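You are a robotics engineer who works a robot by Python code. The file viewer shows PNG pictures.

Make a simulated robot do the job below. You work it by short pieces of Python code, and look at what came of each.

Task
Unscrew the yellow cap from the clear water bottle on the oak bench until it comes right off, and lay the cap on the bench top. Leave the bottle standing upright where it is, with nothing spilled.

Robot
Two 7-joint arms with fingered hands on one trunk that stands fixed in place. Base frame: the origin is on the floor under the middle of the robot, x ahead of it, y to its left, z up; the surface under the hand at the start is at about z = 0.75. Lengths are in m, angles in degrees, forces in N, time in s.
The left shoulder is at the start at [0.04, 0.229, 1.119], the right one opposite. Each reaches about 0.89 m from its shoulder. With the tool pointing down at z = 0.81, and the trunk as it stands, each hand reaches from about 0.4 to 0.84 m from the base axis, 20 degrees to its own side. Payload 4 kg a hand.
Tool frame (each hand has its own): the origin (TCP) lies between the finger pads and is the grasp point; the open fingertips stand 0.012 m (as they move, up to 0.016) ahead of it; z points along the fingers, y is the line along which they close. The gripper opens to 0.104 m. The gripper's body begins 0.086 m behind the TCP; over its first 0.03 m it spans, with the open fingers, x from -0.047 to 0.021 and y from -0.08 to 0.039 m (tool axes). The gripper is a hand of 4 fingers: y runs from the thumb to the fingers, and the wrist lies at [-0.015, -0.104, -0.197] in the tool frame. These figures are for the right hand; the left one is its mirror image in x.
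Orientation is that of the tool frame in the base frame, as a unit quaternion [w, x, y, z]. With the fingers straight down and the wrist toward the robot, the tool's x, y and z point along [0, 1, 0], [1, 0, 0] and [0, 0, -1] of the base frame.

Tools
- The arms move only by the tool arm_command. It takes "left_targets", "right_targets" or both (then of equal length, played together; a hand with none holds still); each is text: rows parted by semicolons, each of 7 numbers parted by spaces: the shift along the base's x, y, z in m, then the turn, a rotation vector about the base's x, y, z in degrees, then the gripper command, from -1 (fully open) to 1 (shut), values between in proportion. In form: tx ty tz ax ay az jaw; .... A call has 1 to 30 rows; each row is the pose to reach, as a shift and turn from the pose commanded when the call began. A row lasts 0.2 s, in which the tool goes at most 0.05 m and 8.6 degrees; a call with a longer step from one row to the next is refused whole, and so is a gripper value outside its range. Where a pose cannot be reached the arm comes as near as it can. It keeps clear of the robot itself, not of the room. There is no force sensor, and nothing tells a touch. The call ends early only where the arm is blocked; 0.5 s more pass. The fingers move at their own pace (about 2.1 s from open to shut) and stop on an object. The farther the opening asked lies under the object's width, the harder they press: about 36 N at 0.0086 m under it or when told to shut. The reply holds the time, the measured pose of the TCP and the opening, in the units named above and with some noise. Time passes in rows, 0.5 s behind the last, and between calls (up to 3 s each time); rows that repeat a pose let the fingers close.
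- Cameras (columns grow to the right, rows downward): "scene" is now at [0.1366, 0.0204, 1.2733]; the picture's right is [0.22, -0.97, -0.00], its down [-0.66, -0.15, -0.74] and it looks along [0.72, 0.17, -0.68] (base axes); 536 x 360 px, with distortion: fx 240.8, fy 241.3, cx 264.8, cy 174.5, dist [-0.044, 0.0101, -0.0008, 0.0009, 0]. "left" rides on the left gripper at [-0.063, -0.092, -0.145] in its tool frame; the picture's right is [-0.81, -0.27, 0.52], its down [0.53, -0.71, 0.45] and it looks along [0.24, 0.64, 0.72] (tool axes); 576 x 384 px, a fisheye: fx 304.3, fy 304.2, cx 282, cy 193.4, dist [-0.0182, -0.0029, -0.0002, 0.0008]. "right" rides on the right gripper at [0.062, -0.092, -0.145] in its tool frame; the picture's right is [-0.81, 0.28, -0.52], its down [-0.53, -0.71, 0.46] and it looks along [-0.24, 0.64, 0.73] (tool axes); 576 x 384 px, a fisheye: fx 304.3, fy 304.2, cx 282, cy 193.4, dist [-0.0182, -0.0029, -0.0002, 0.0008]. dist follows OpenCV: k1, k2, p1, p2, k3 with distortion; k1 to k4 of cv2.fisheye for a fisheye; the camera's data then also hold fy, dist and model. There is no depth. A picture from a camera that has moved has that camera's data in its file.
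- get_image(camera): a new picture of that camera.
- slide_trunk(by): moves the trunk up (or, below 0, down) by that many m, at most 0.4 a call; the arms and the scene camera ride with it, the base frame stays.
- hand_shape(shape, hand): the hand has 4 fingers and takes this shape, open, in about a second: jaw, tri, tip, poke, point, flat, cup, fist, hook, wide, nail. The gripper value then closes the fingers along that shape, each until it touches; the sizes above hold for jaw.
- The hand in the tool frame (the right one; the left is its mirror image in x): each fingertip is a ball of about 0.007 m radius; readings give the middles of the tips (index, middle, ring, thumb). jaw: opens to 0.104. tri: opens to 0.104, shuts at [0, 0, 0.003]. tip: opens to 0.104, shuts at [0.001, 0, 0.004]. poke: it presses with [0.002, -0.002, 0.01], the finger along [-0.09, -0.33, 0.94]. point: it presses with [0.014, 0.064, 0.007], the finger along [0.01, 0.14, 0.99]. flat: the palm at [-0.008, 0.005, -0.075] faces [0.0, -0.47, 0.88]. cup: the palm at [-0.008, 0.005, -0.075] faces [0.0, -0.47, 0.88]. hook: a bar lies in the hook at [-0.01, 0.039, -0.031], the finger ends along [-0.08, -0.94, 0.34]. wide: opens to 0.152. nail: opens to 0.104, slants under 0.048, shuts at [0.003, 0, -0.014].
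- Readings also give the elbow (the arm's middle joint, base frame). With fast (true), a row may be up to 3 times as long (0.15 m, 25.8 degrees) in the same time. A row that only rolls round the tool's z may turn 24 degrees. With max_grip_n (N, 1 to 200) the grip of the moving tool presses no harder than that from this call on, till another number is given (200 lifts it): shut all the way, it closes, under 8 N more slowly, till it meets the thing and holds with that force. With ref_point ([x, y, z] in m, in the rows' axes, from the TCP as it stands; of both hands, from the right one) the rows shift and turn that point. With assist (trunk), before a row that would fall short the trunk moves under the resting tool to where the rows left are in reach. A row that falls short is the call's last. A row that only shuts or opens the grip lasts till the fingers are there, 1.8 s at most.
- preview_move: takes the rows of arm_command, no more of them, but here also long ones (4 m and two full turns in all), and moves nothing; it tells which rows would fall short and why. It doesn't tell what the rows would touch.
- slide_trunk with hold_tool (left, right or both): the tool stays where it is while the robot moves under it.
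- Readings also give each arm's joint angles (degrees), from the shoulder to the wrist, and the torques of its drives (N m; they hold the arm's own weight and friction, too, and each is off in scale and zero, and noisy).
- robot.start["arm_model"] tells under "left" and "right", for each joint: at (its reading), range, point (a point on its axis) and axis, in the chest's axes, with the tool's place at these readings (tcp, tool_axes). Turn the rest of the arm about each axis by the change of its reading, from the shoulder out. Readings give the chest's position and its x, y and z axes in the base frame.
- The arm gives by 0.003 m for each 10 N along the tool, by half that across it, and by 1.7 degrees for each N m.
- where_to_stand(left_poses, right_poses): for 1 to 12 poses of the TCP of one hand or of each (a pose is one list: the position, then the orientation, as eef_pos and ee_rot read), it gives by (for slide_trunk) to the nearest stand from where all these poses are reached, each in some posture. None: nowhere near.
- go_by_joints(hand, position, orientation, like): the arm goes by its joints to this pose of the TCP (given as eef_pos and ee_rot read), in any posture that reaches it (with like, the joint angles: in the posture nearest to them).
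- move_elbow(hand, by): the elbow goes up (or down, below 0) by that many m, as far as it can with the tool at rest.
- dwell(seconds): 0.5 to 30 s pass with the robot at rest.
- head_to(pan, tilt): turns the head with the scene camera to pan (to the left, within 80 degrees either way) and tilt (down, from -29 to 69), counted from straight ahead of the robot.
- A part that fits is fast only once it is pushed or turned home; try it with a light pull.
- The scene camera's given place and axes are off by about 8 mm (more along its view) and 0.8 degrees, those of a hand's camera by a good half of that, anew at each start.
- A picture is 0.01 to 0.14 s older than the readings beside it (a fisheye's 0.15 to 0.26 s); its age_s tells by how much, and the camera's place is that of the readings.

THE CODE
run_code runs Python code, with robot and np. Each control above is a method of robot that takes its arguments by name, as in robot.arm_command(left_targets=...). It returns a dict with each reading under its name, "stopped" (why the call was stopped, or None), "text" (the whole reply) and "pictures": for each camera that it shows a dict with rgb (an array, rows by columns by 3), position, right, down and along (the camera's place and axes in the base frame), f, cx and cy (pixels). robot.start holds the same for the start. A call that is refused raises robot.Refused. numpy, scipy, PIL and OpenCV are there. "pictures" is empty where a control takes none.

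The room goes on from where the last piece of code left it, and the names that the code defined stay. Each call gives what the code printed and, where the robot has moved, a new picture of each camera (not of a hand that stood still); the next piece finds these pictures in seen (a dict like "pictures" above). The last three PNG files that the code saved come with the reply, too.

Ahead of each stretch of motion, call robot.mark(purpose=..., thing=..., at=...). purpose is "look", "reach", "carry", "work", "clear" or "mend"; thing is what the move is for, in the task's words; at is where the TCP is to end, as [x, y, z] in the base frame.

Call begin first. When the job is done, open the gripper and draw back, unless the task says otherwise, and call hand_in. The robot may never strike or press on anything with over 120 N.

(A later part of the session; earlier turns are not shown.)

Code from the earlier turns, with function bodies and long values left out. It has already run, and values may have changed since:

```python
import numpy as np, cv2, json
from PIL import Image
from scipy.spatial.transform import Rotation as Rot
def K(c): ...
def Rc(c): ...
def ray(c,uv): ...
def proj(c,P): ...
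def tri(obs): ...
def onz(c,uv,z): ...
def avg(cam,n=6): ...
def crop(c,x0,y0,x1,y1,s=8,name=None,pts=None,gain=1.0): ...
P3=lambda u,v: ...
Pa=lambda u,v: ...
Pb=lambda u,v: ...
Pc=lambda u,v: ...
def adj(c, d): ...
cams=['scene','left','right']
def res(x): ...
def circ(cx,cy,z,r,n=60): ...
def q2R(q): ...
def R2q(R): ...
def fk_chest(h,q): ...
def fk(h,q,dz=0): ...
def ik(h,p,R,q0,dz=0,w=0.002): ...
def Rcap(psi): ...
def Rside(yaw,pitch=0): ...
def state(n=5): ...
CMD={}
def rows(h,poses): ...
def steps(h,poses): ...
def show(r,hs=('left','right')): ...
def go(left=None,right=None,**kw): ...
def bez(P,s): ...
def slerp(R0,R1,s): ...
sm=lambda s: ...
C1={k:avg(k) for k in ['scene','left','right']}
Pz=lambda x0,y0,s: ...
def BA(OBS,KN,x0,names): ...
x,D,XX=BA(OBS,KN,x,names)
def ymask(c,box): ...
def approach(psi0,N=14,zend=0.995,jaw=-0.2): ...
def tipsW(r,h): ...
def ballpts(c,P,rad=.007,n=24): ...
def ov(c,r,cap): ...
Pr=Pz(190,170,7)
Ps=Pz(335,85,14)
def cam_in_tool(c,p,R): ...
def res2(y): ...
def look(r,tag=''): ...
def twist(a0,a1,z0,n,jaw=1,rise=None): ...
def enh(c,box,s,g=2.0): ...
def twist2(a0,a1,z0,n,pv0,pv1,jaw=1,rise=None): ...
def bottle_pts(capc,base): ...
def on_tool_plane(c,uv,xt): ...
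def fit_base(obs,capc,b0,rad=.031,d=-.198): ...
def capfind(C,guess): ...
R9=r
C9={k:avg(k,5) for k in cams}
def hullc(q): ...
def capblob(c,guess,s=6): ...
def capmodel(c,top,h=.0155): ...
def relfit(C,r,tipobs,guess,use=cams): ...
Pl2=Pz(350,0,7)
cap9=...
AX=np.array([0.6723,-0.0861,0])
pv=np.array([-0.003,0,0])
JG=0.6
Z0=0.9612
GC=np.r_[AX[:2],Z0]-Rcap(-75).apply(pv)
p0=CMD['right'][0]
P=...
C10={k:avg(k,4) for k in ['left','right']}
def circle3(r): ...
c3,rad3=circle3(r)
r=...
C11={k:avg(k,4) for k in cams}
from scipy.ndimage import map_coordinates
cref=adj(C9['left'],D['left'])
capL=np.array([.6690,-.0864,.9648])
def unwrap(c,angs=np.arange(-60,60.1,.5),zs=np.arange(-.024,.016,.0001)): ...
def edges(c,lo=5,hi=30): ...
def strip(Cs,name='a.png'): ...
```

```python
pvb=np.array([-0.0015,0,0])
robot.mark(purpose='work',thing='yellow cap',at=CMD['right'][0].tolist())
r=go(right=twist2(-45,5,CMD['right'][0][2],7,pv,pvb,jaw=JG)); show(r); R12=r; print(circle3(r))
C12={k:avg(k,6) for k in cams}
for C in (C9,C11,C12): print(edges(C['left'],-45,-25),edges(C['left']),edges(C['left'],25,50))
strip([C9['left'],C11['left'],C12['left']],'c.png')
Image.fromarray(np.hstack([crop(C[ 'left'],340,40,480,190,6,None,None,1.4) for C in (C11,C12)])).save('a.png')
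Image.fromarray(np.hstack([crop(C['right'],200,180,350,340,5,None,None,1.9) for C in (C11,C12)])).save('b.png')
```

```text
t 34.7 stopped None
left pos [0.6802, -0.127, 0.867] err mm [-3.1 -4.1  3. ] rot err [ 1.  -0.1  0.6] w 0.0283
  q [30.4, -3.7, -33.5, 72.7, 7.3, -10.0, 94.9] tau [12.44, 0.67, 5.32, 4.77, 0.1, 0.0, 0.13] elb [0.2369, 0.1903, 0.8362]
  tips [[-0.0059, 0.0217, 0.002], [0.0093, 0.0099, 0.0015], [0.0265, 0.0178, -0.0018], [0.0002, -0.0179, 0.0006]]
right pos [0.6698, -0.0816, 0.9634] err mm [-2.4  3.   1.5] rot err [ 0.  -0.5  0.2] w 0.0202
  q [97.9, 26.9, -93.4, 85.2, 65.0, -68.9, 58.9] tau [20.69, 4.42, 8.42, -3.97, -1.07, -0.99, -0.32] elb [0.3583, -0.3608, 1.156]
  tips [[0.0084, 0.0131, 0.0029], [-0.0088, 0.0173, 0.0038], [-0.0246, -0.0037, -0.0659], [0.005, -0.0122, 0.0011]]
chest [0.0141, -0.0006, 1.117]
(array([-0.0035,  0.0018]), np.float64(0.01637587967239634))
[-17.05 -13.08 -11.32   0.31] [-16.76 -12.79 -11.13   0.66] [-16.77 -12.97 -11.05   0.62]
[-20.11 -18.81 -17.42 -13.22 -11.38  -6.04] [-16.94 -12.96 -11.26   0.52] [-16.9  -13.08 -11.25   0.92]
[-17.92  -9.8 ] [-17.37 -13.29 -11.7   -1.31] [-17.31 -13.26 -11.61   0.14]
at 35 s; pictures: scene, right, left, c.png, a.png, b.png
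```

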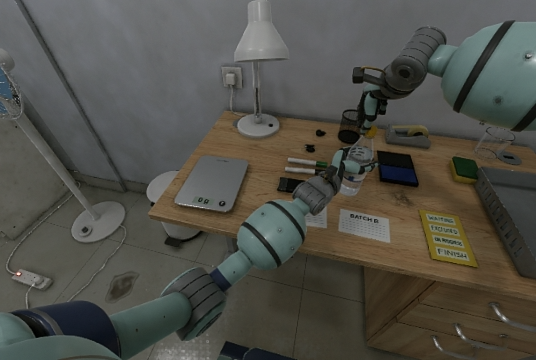

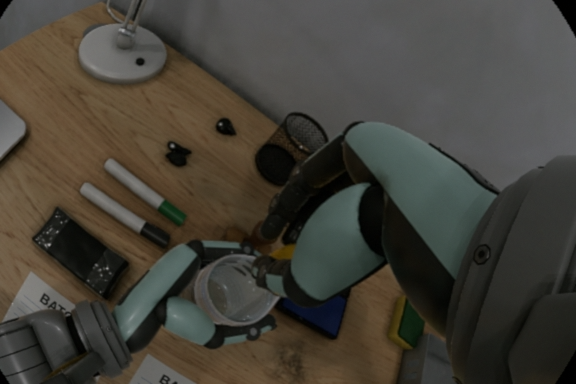

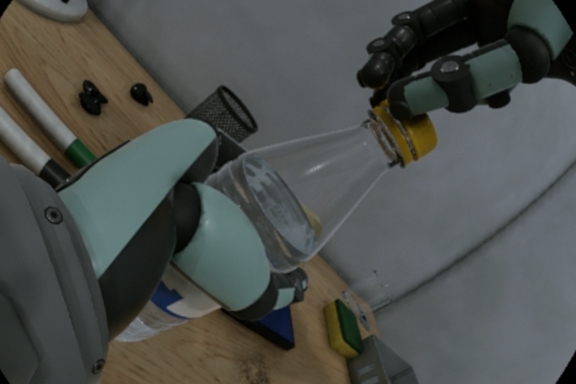

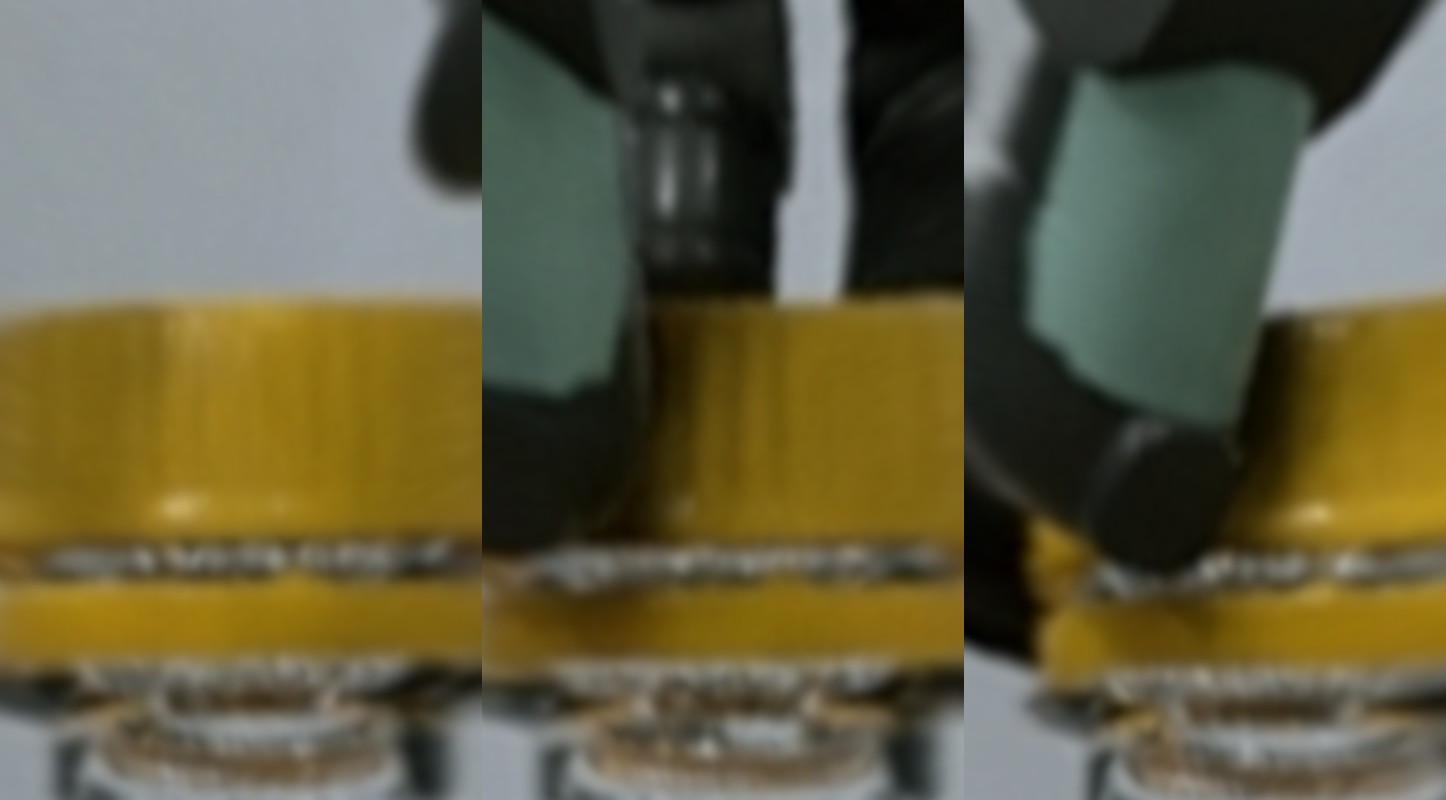

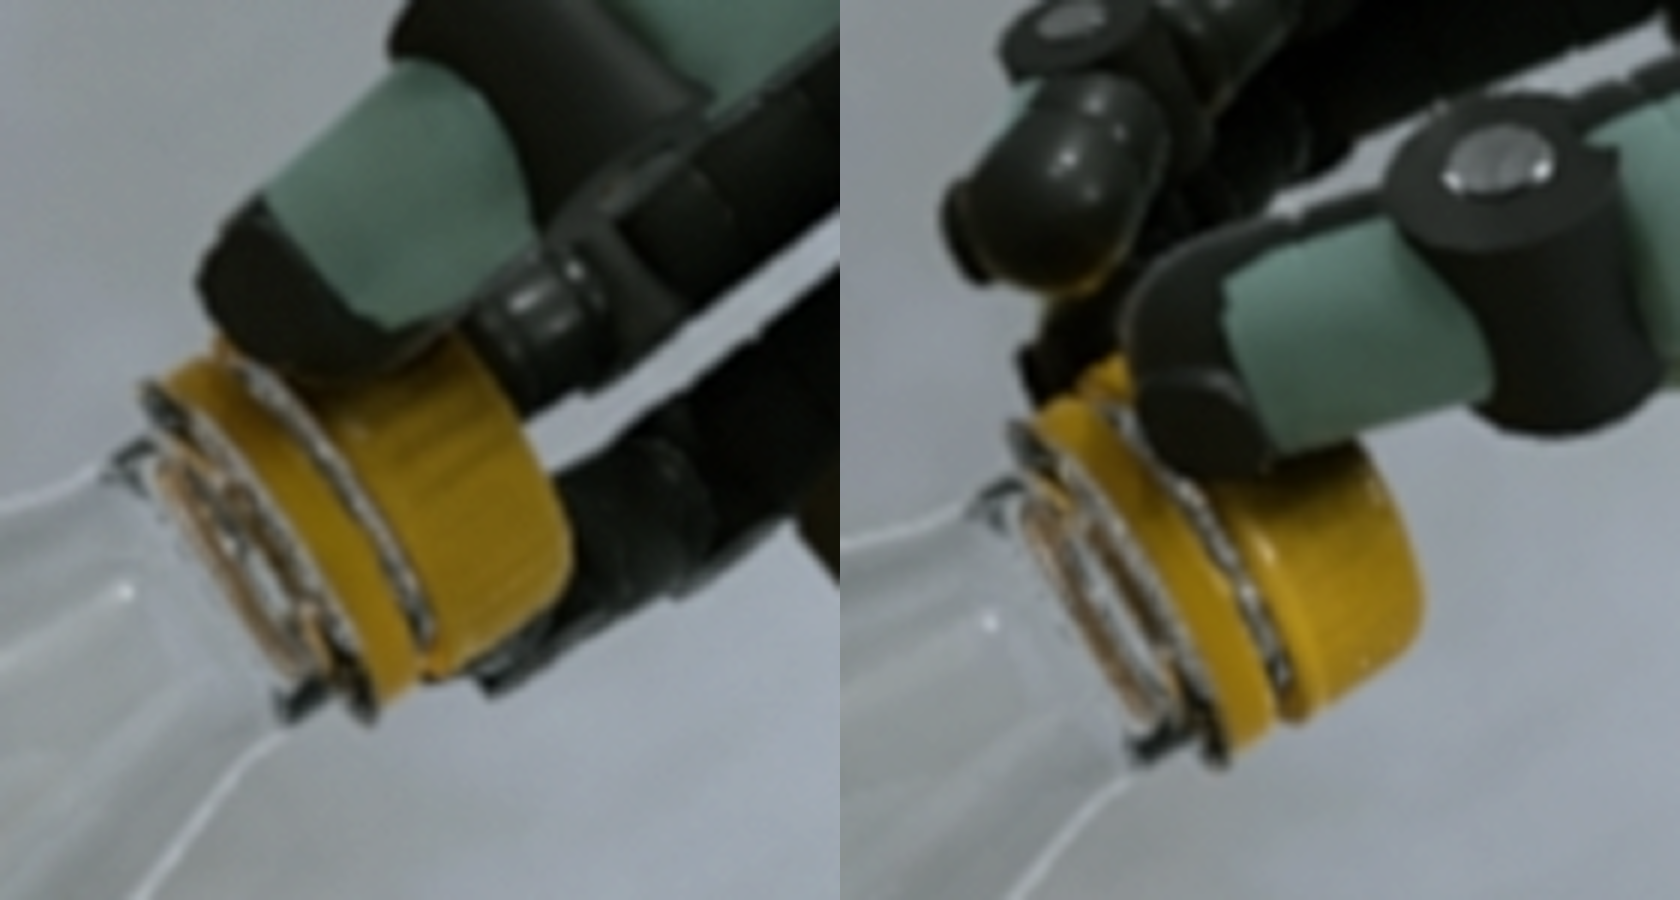

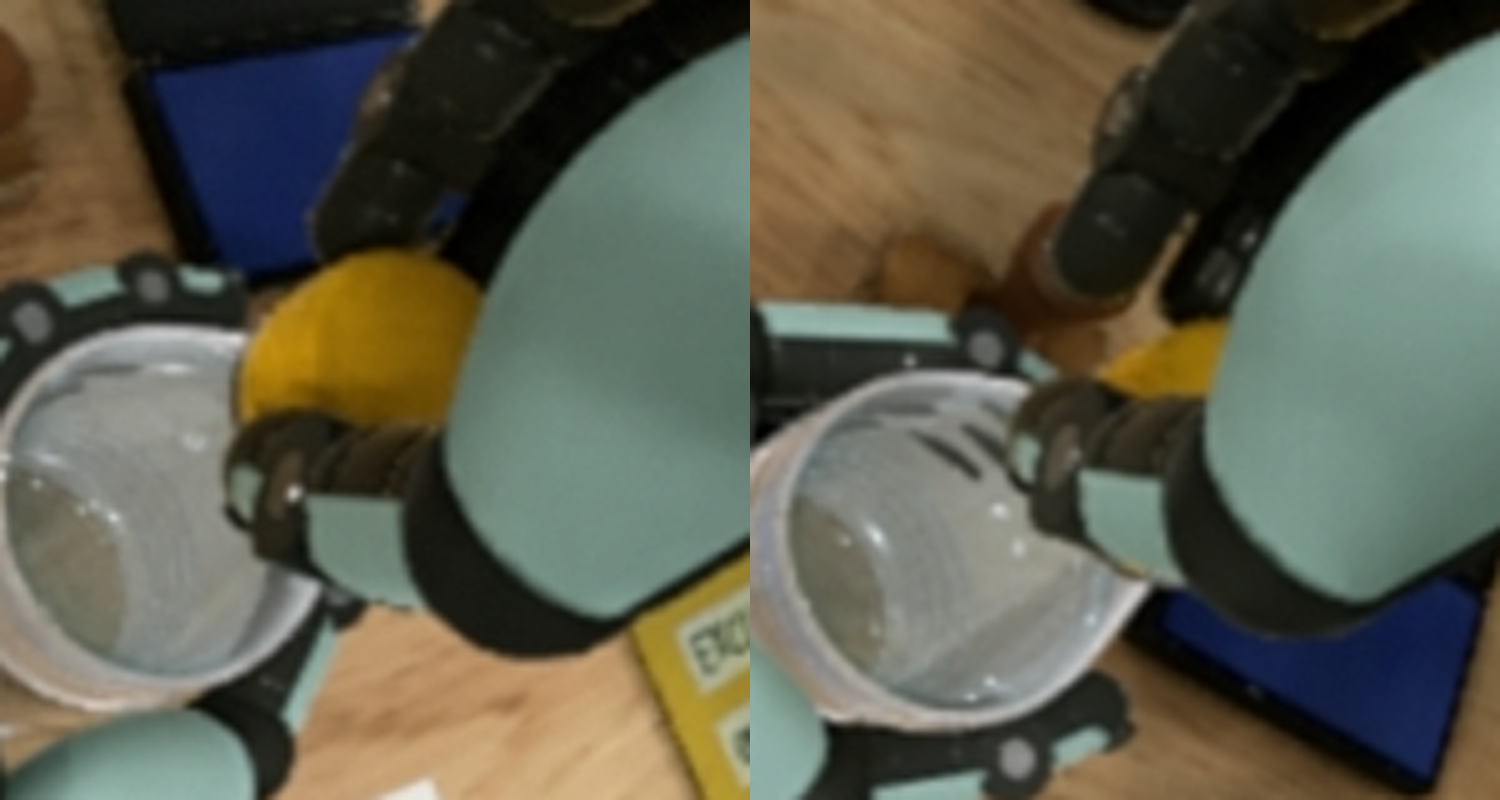

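```python
C12b={'left':avg('left',24)}
def unwrap2(c,cap,angs=np.arange(-80,80.1,.25),zs=np.arange(-.022,.004,.0001)):
    d=c['position'][:2]-cap[:2]; a0=np.arctan2(d[1],d[0]); A,Z=np.meshgrid(a0+np.radians(angs),zs)
    P=np.c_[cap[0]+.0146*np.cos(A).ravel(),cap[1]+.0146*np.sin(A).ravel(),cap[2]+Z.ravel()]
    q=proj(c,P); return np.stack([map_coordinates(c['rgb'][...,k].astype(float),[q[:,1],q[:,0]],order=3).reshape(A.shape) for k in range(3)],-1),np.degrees(a0)
sets=[('C1',adj(C1['left'],D['left']),np.array([.6724,-.0858,.9668])),('C9',cref,capL),('C10',dict(cref,rgb=C10['left']['rgb']),capL),('C11',dict(cref,rgb=C11['left']['rgb']),capL),('C12',dict(cref,rgb=C12b['left']['rgb']),capL+[-.0019,-.0030,-.0004])]
ims=[]
for n,c,cp_ in sets:
    U,a0=unwrap2(c,cp_); g=U[...,:2].mean(-1); g=cv2.GaussianBlur(g,(0,0),sigmaX=1,sigmaY=8); hp=g-cv2.GaussianBlur(g,(0,0),sigmaX=18,sigmaY=.1)
    ims.append(np.hstack([np.clip(U*1.5,0,255),np.repeat(np.clip(128+hp*25,0,255)[...,None],3,-1)])[::-1].astype(np.uint8)); print(n,a0)
Image.fromarray(np.vstack(ims)).save('a.png')
```

```text
C1 144.33637690263146
C9 151.41866192966
C10 151.41866192966
C11 151.41866192966
C12 149.94363070284643
at 35 s; pictures: a.png
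```

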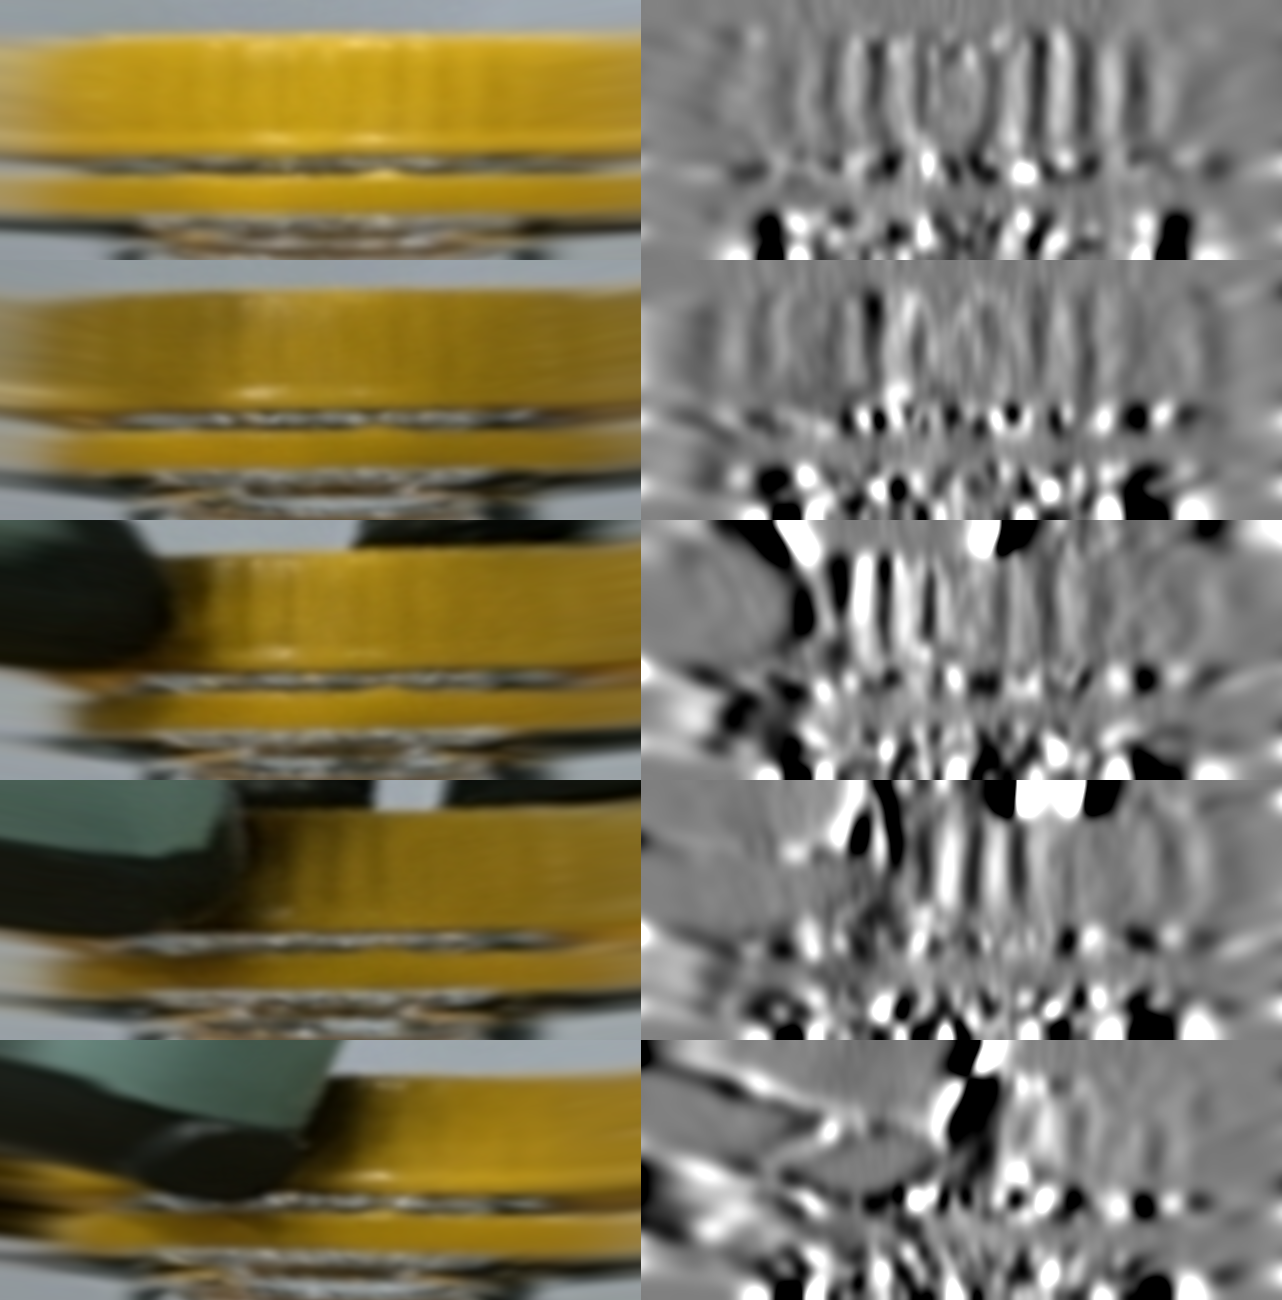

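```python
def RsR(phi,pitch=5):
    R0=Rot.from_matrix(np.array([[0,0,1],[0,-1,0],[1,0,0.]]).T)
    return Rot.from_euler('z',phi,degrees=True)*Rot.from_euler('y',pitch,degrees=True)*R0
print(np.degrees((RsR(95,90)*Rcap(5).inv()).magnitude()))
capM=np.array([0.6704,-0.086,0.959])
p0=CMD['right'][0].copy(); PHI0=55
P=[(p0+[0,-0.002,0],Rcap(5),0.1),(p0+[0,-0.003,0.004],Rcap(5),-0.1)]
N=16
for i in range(1,N+1):
    s=0.55*sm(i/N)+0.45*i/N; R=RsR(95+(PHI0-95)*s,90-85*s)
    P.append((capM+np.array([0.001,0,0.004*(1-s)])-R.apply([0,0,0.004+0.032*sm(i/5)]),R,-0.35))
print(steps('right',P).max(0))
ex=[(capM,RsR(a),0) for a in (55,70,85,100,115,125)]
print(robot.preview_move(right_targets=rows('right',P+ex))['text'])
q=np.array(R12['right_joint angles'])
for p,R,j in (P+ex)[::2]:
    q,e=ik('right',p,R,q); pts=fk('right',q)[2]; print(q.round(0),round(e,1),'elbow',pts[3].round(2),'wrist',pts[5].round(3))
```

```text
6.361109362927035e-15
[0.0094 7.4599]
right hand would fall short: row 24 (row 24: the arm is stretched; short by 0.001 m and 4.0 degrees; the last pose is in reach with the trunk moved by -0.1 m; with assist the robot looks for a place from which the rows are in reach)
right fingertips at the last pose, as now bent (base frame): [[0.677, -0.075, 0.967], [0.681, -0.073, 0.95], [0.704, -0.144, 0.941], [0.658, -0.092, 0.965]]
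[ 98.  27. -93.  85.  65. -69.  58.] 0.0 elbow [ 0.37 -0.36  1.15] wrist [ 0.569 -0.111  1.159]
[ 98.  28. -92.  85.  66. -68.  60.] 0.0 elbow [ 0.37 -0.37  1.15] wrist [ 0.569 -0.118  1.166]
[ 97.  32. -89.  87.  68. -66.  64.] 0.0 elbow [ 0.36 -0.38  1.15] wrist [ 0.567 -0.144  1.177]
[ 94.  37. -86.  91.  68. -60.  72.] 0.0 elbow [ 0.35 -0.41  1.14] wrist [ 0.557 -0.179  1.171]
[ 88.  43. -83.  97.  63. -53.  85.] 0.0 elbow [ 0.33 -0.44  1.11] wrist [ 0.539 -0.21   1.142]
[ 80.  48. -78. 103.  51. -45. 102.] 0.0 elbow [ 0.3  -0.47  1.08] wrist [ 0.514 -0.231  1.102]
[ 66.  50. -69. 108.  32. -40. 120.] 0.0 elbow [ 0.28 -0.48  1.03] wrist [ 0.489 -0.238  1.056]
[ 51.  48. -58. 111.  12. -38. 135.] 0.0 elbow [ 0.26 -0.47  0.97] wrist [ 0.468 -0.233  1.011]
[ 40.  43. -49. 111.  -3. -37. 144.] 0.0 elbow [ 0.24 -0.45  0.92] wrist [ 0.455 -0.222  0.976]
[ 39.  35. -48. 106. -10. -37. 146.] 0.0 elbow [ 0.25 -0.41  0.9 ] wrist [ 0.471 -0.188  0.961]
[ 34.  21. -18.  87.  82. -41.  40.] 0.0 elbow [ 0.26 -0.35  0.86] wrist [ 0.549 -0.274  0.961]
[ 54.  13. -13.  47. 102. -79.   7.] 0.0 elbow [ 0.34 -0.3   0.94] wrist [ 0.659 -0.309  0.961]
at 35 s; pictures: scene
```

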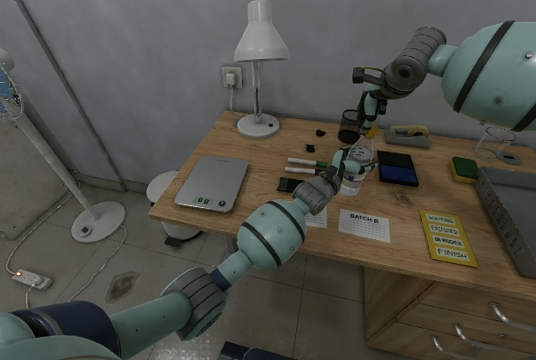

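```python
robot.mark(purpose='mend',thing='yellow cap',at=capM.tolist())
r=go(right=P); show(r)
r=robot.hand_shape(shape='tip',hand='right'); CMD['right'][2]=-1; show(r,['right']); R13=r
C13={k:avg(k,6) for k in cams}; CB={k:adj(C13[k],D[k]) for k in cams}
def ov2(c,r,cap,idx=(0,3)):
    T=tipsW(r,'right')
    return proj(c,np.vstack([circ(*cap,.015),circ(cap[0],cap[1],cap[2]-.011,.015)]+[ballpts(c,T[i]) for i in idx]))
crop(CB['left'],300,0,576,384,3,'a.png',ov2(CB['left'],r,cap9),1.4)
crop(CB['right'],100,100,420,384,4,'b.png',ov2(CB['right'],r,cap9),1.7)
crop(CB['scene'],320,90,440,210,9,'c.png',ov2(CB['scene'],r,cap9),1.5);
```

```text
t 38.7 stopped None
left pos [0.682, -0.1237, 0.8671] err mm [-1.3 -0.8  3.1] rot err [ 0.3 -0.   0.2] w 0.0282
  q [30.9, -2.5, -34.7, 72.2, 6.4, -8.9, 98.2] tau [12.17, -3.26, 1.94, 5.34, -0.16, -0.04, -0.21] elb [0.2379, 0.1976, 0.839]
  tips [[-0.0059, 0.0217, 0.002], [0.0104, 0.0104, 0.0021], [0.0275, 0.0165, -0.0021], [0.0, -0.018, 0.0012]]
right pos [0.6479, -0.1144, 0.9631] err mm [-2.9  1.   1. ] rot err [-0.3  0.3  0.2] w 0.0695
  q [38.8, 42.9, -49.4, 111.4, -9.3, -37.1, 150.5] tau [14.64, 4.32, 8.6, 2.57, -0.59, 0.53, -0.03] elb [0.2246, -0.4454, 0.9213]
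  tips [[0.0095, 0.0413, 0.0042], [-0.0087, 0.0419, 0.0042], [-0.025, -0.0072, -0.0547], [0.0, -0.0433, 0.0035]]
chest [0.0151, 0.0009, 1.1194]
t 39.6 stopped None
right pos [0.648, -0.1142, 0.9633] err mm [-2.8  1.2  1.2] rot err [-0.3  0.3  0.2] w 0.104
  q [38.8, 42.8, -49.4, 111.4, -9.4, -37.1, 150.5] tau [15.19, 5.03, 8.18, 2.72, -0.53, 0.5, -0.06] elb [0.2246, -0.4454, 0.9213]
  tips [[0.0016, 0.0578, 0.0021], [-0.0088, -0.0042, -0.0459], [-0.025, -0.0072, -0.0547], [0.0003, -0.0593, 0.0021]]
chest [0.0151, 0.0008, 1.1194]
at 40 s; pictures: scene, right, left, a.png, b.png, c.png
```

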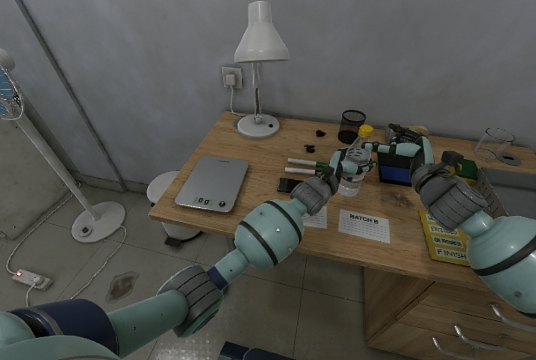

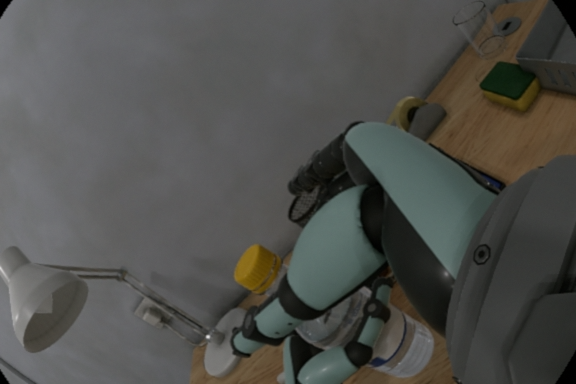

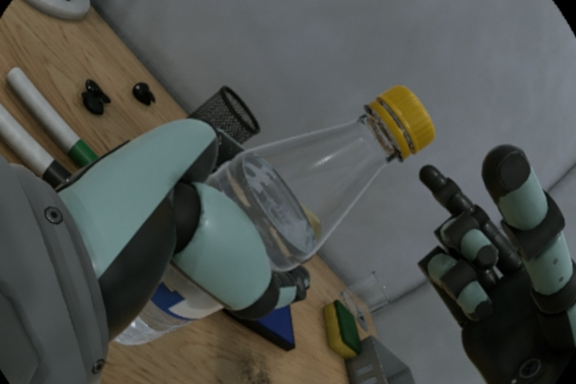

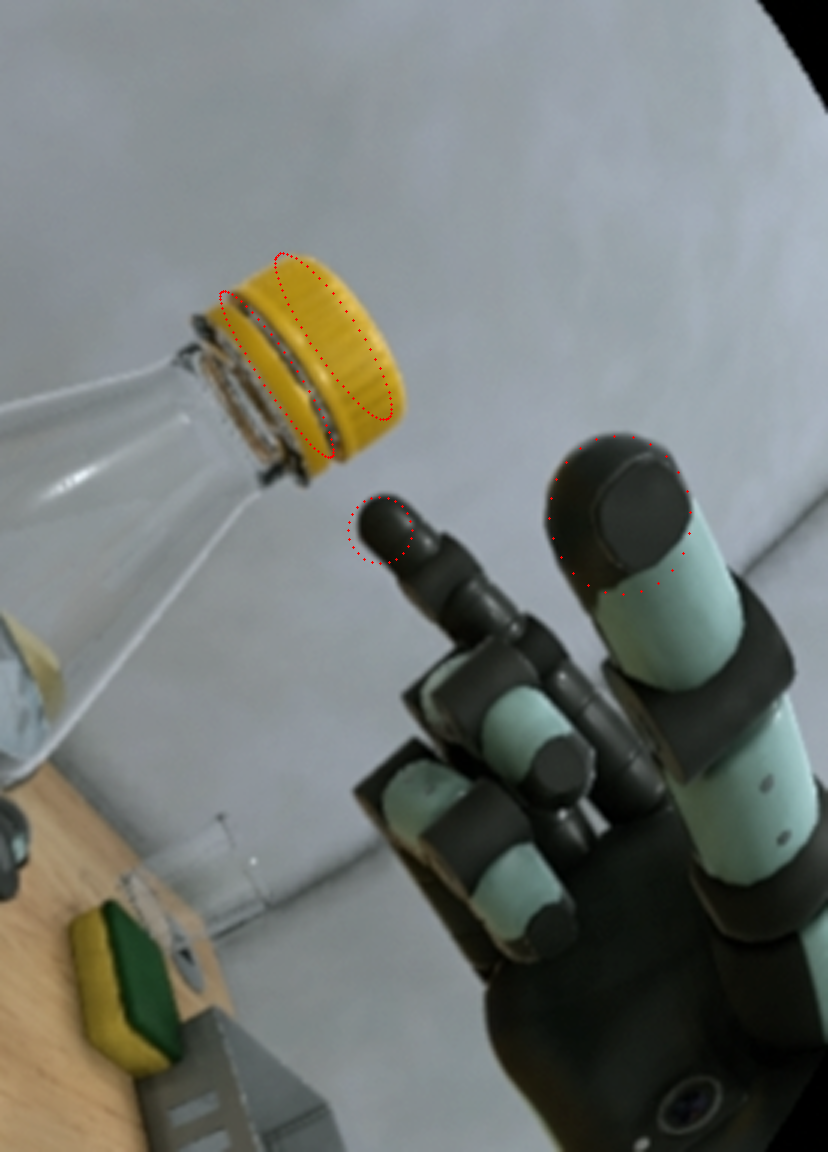

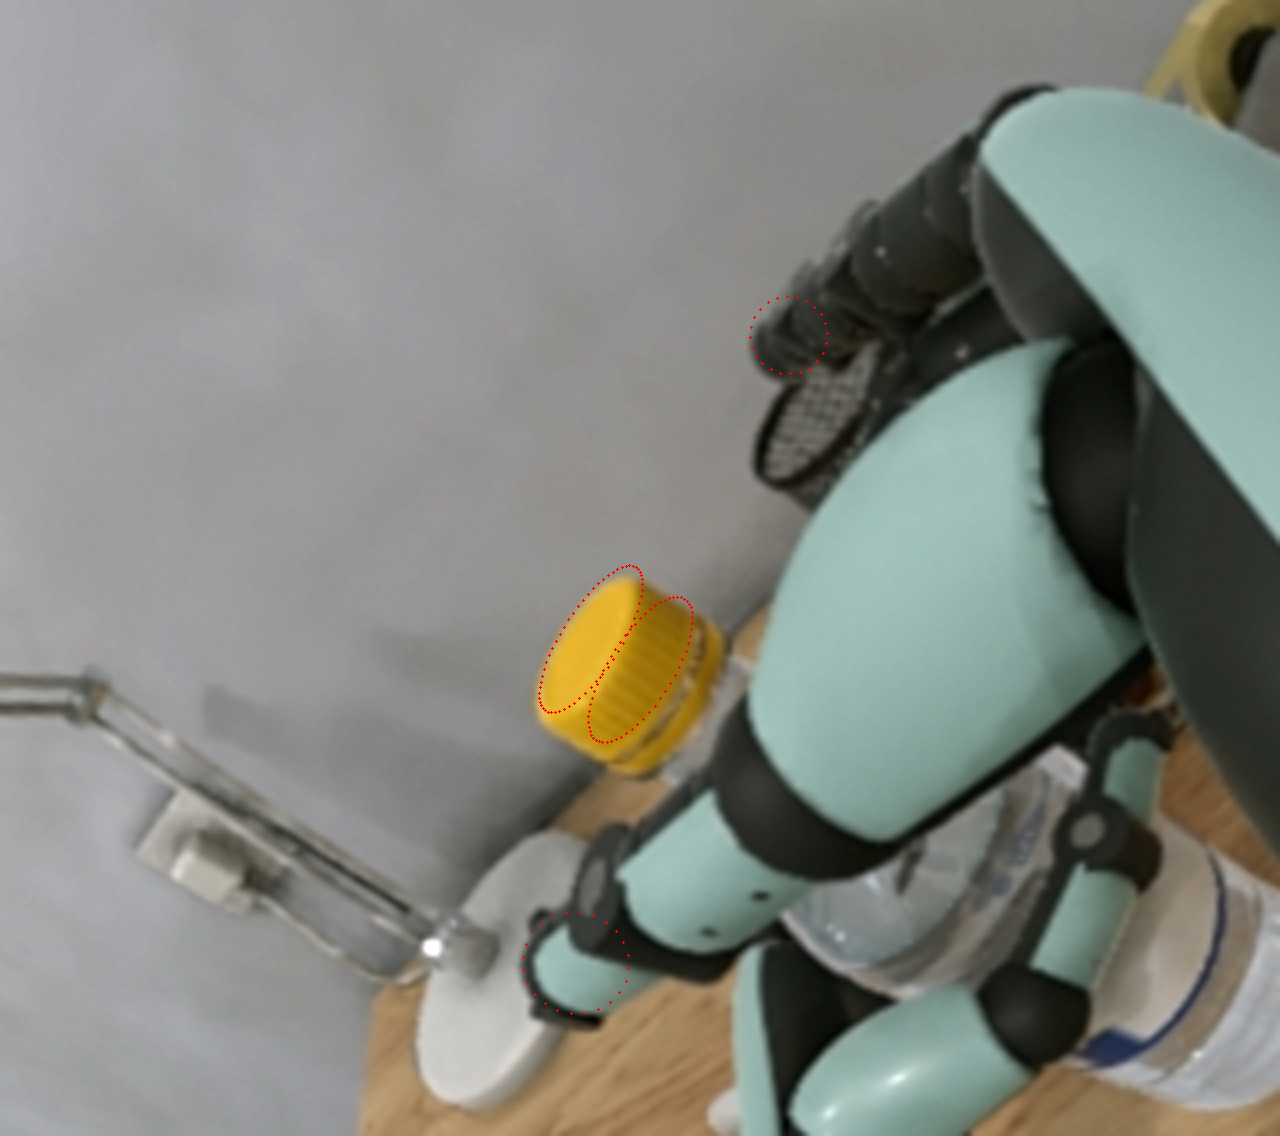

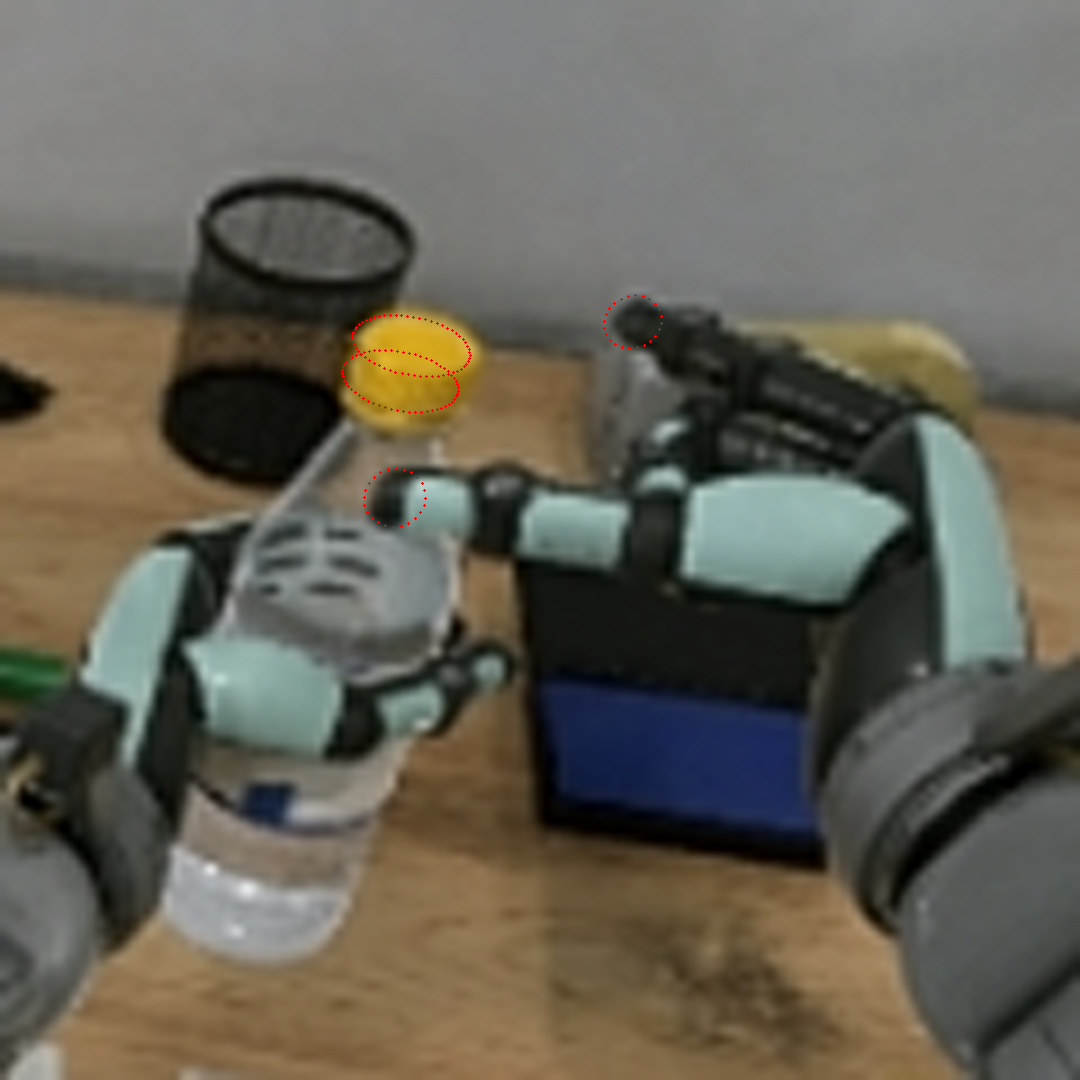

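```python
Pl3=Pz(300,0,3); Pr3=Pz(100,100,4); Ps3=Pz(320,90,9)
cap13=relfit(C13,R13,[('left',0,Pl3(387,523),1),('left',3,Pl3(620,510),2),('right',0,Pr3(787,342),1.5),('right',3,Pr3(575,965),2),('scene',0,Ps3(638,320),.5),('scene',3,Ps3(397,497),.6)],cap9)
pr=np.array(R13['right_eef_pos']); Rr=q2R(R13['right_ee_rot'])
for n,a,b in [('mid dip',(487,682),(665,455)),('mid tip',(555,765),(665,500))]:
    P_,e=tri([(CB['left'],Pl3(*a)),(CB['scene'],Ps3(*b))]); print(n,Rr.inv().apply(P_-pr),e)
# silhouette rays of the knuckles on the finger's own plane
def on_plane(c,uv,ax_,val):
    o,d=ray(c,uv); o=Rr.inv().apply(o-pr); d=Rr.inv().apply(d); return o+d*(val-o[ax_])/d[ax_]
print('left cam in right tool',Rr.inv().apply(CB['left']['position']-pr),'scene',Rr.inv().apply(CB['scene']['position']-pr))
print('scene mid knuckle front',on_plane(CB['scene'],Ps3(632,455),0,-.009),on_plane(CB['scene'],Ps3(648,425),0,-.009))
grid=np.array([[-.009,y,z] for y in (0,.01,.02,.03) for z in np.arange(-.04,-.0099,.005)])
crop(CB['left'],400,150,540,330,7,'a.png',proj(CB['left'],pr+Rr.apply(grid)),1.6)
crop(CB['scene'],370,110,430,165,18,'b.png',proj(CB['scene'],pr+Rr.apply(grid)),1.8);
```

```text
cost 3.0201546767716523 cap(reading frame) [ 0.6673 -0.0859  0.9653] in tool [ 0.0052 -0.0004  0.0339] radii {'scene': (np.float64(6.6), np.float64(6.6)), 'left': (np.float64(28.5), np.float64(29.7)), 'right': (np.float64(21.4), np.float64(20.6))}
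mid dip [-0.0071  0.0173 -0.0281] [0.0026, 0.0026]
mid tip [-0.0077 -0.0027 -0.039 ] [0.0014, 0.0014]
left cam in right tool [-0.0331 -0.1367  0.0244] scene [ 0.2942 -0.5001 -0.2084]
scene mid knuckle front [-0.009   0.012  -0.0239] [-0.009   0.0285 -0.0198]
at 40 s; pictures: a.png, b.png
```

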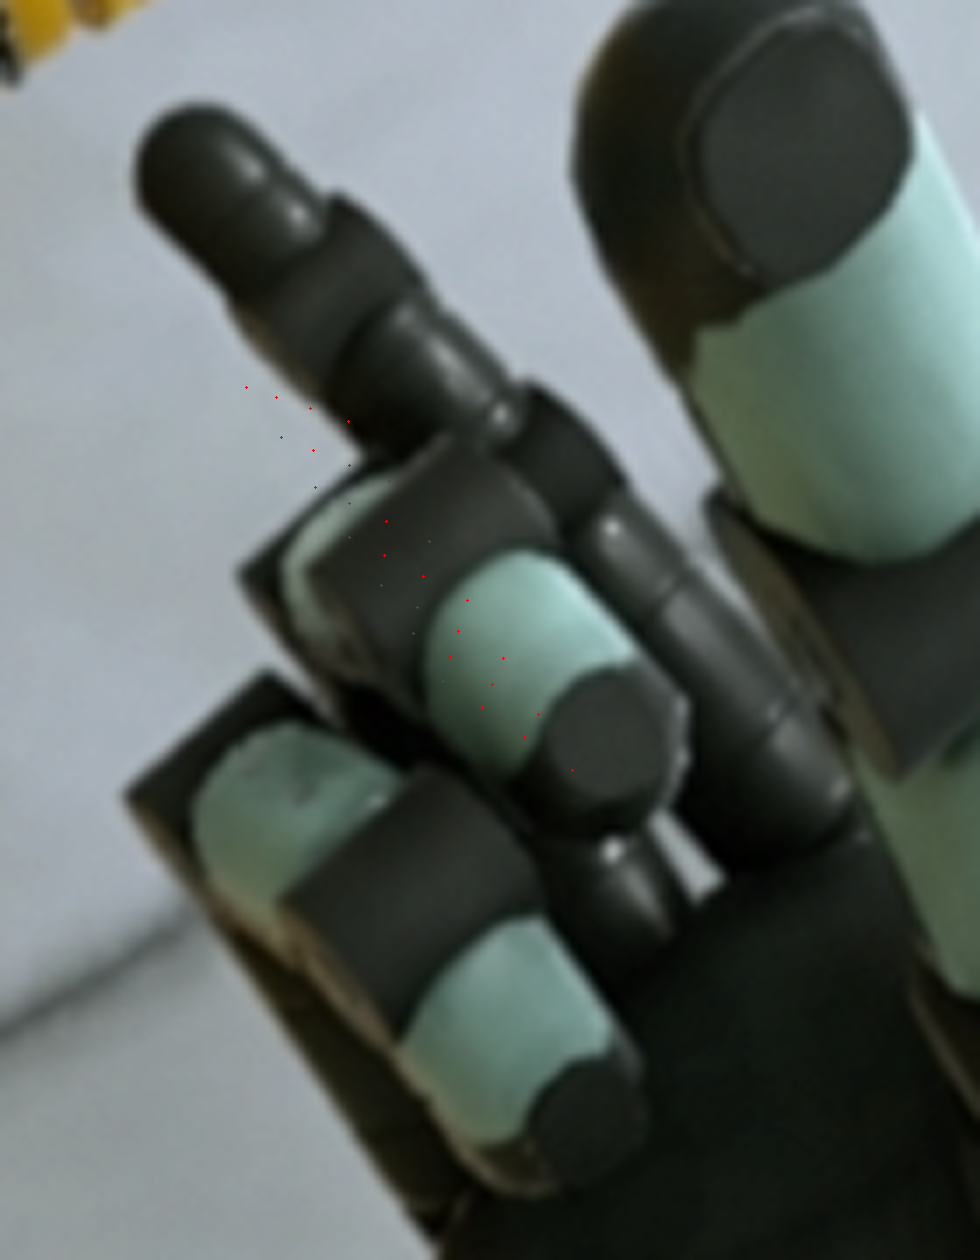

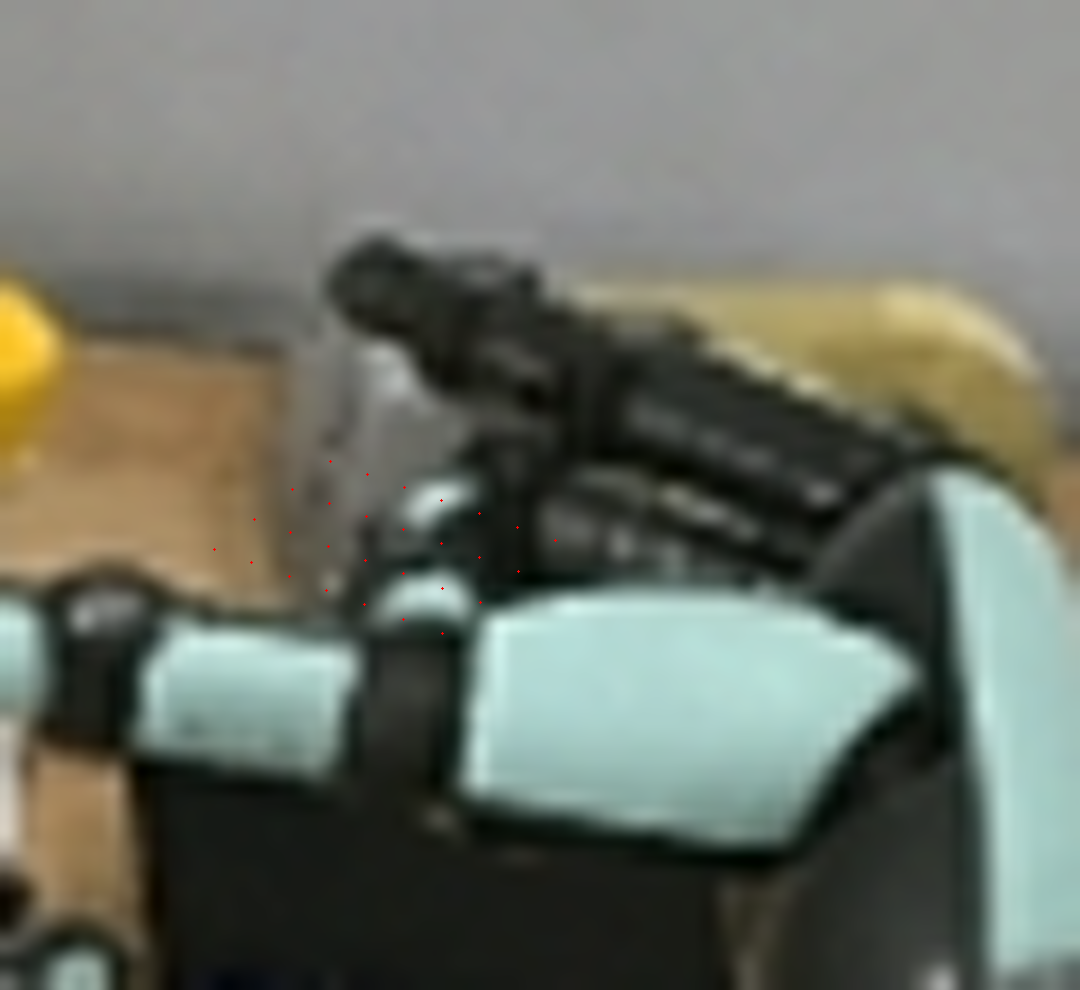

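```python
Rs0=RsR(55); p0=CMD['right'][0].copy(); GS=p0+Rs0.apply([-0.0011,-0.0004,0.0324])
P=[(p0+(GS-p0)*s,Rs0,j) for s,j in [(.15,-.8),(.45,-.6),(.75,-.4),(.95,-.2),(1,0.0)]]+[(GS,Rs0,1)]
robot.mark(purpose='reach',thing='yellow cap',at=GS.tolist())
r=go(right=P); show(r); R14=r
def look2(r,prev=None):
    C={k:avg(k,4) for k in cams}
    crop(C['left'],330,40,530,220,6,'a.png',None,1.4)
    crop(C['right'],200,170,380,350,6,'b.png',None,1.7)
    crop(C['scene'],330,105,420,200,10,'c.png',None,1.5)
    return C
C14=look2(r)
```

```text
t 42.8 stopped None
left pos [0.6819, -0.1235, 0.8673] err mm [-1.4 -0.6  3.3] rot err [ 0.3 -0.2  0.3] w 0.0282
  q [30.7, -2.6, -34.5, 72.3, 6.2, -8.8, 98.1] tau [11.89, -3.05, 2.41, 5.53, -0.18, -0.31, -0.2] elb [0.2366, 0.196, 0.8363]
  tips [[-0.0061, 0.0203, 0.0026], [0.0104, 0.0104, 0.0021], [0.0272, 0.0166, -0.0017], [0.0, -0.018, 0.0012]]
right pos [0.6672, -0.0879, 0.9589] err mm [-1.8  0.9  0.7] rot err [-0.2  0.4  0.1] w 0.0268
  q [40.6, 37.2, -50.3, 106.7, -10.1, -37.5, 148.6] tau [15.94, 2.84, 7.97, 3.83, -0.58, 0.58, -0.07] elb [0.2416, -0.4189, 0.9113]
  tips [[0.0003, 0.0199, 0.0033], [-0.0092, -0.0036, -0.0484], [-0.0246, -0.0073, -0.0574], [0.0008, -0.0191, 0.0025]]
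chest [0.0152, 0.0009, 1.1194]
at 43 s; pictures: scene, right, a.png, b.png, c.png
```

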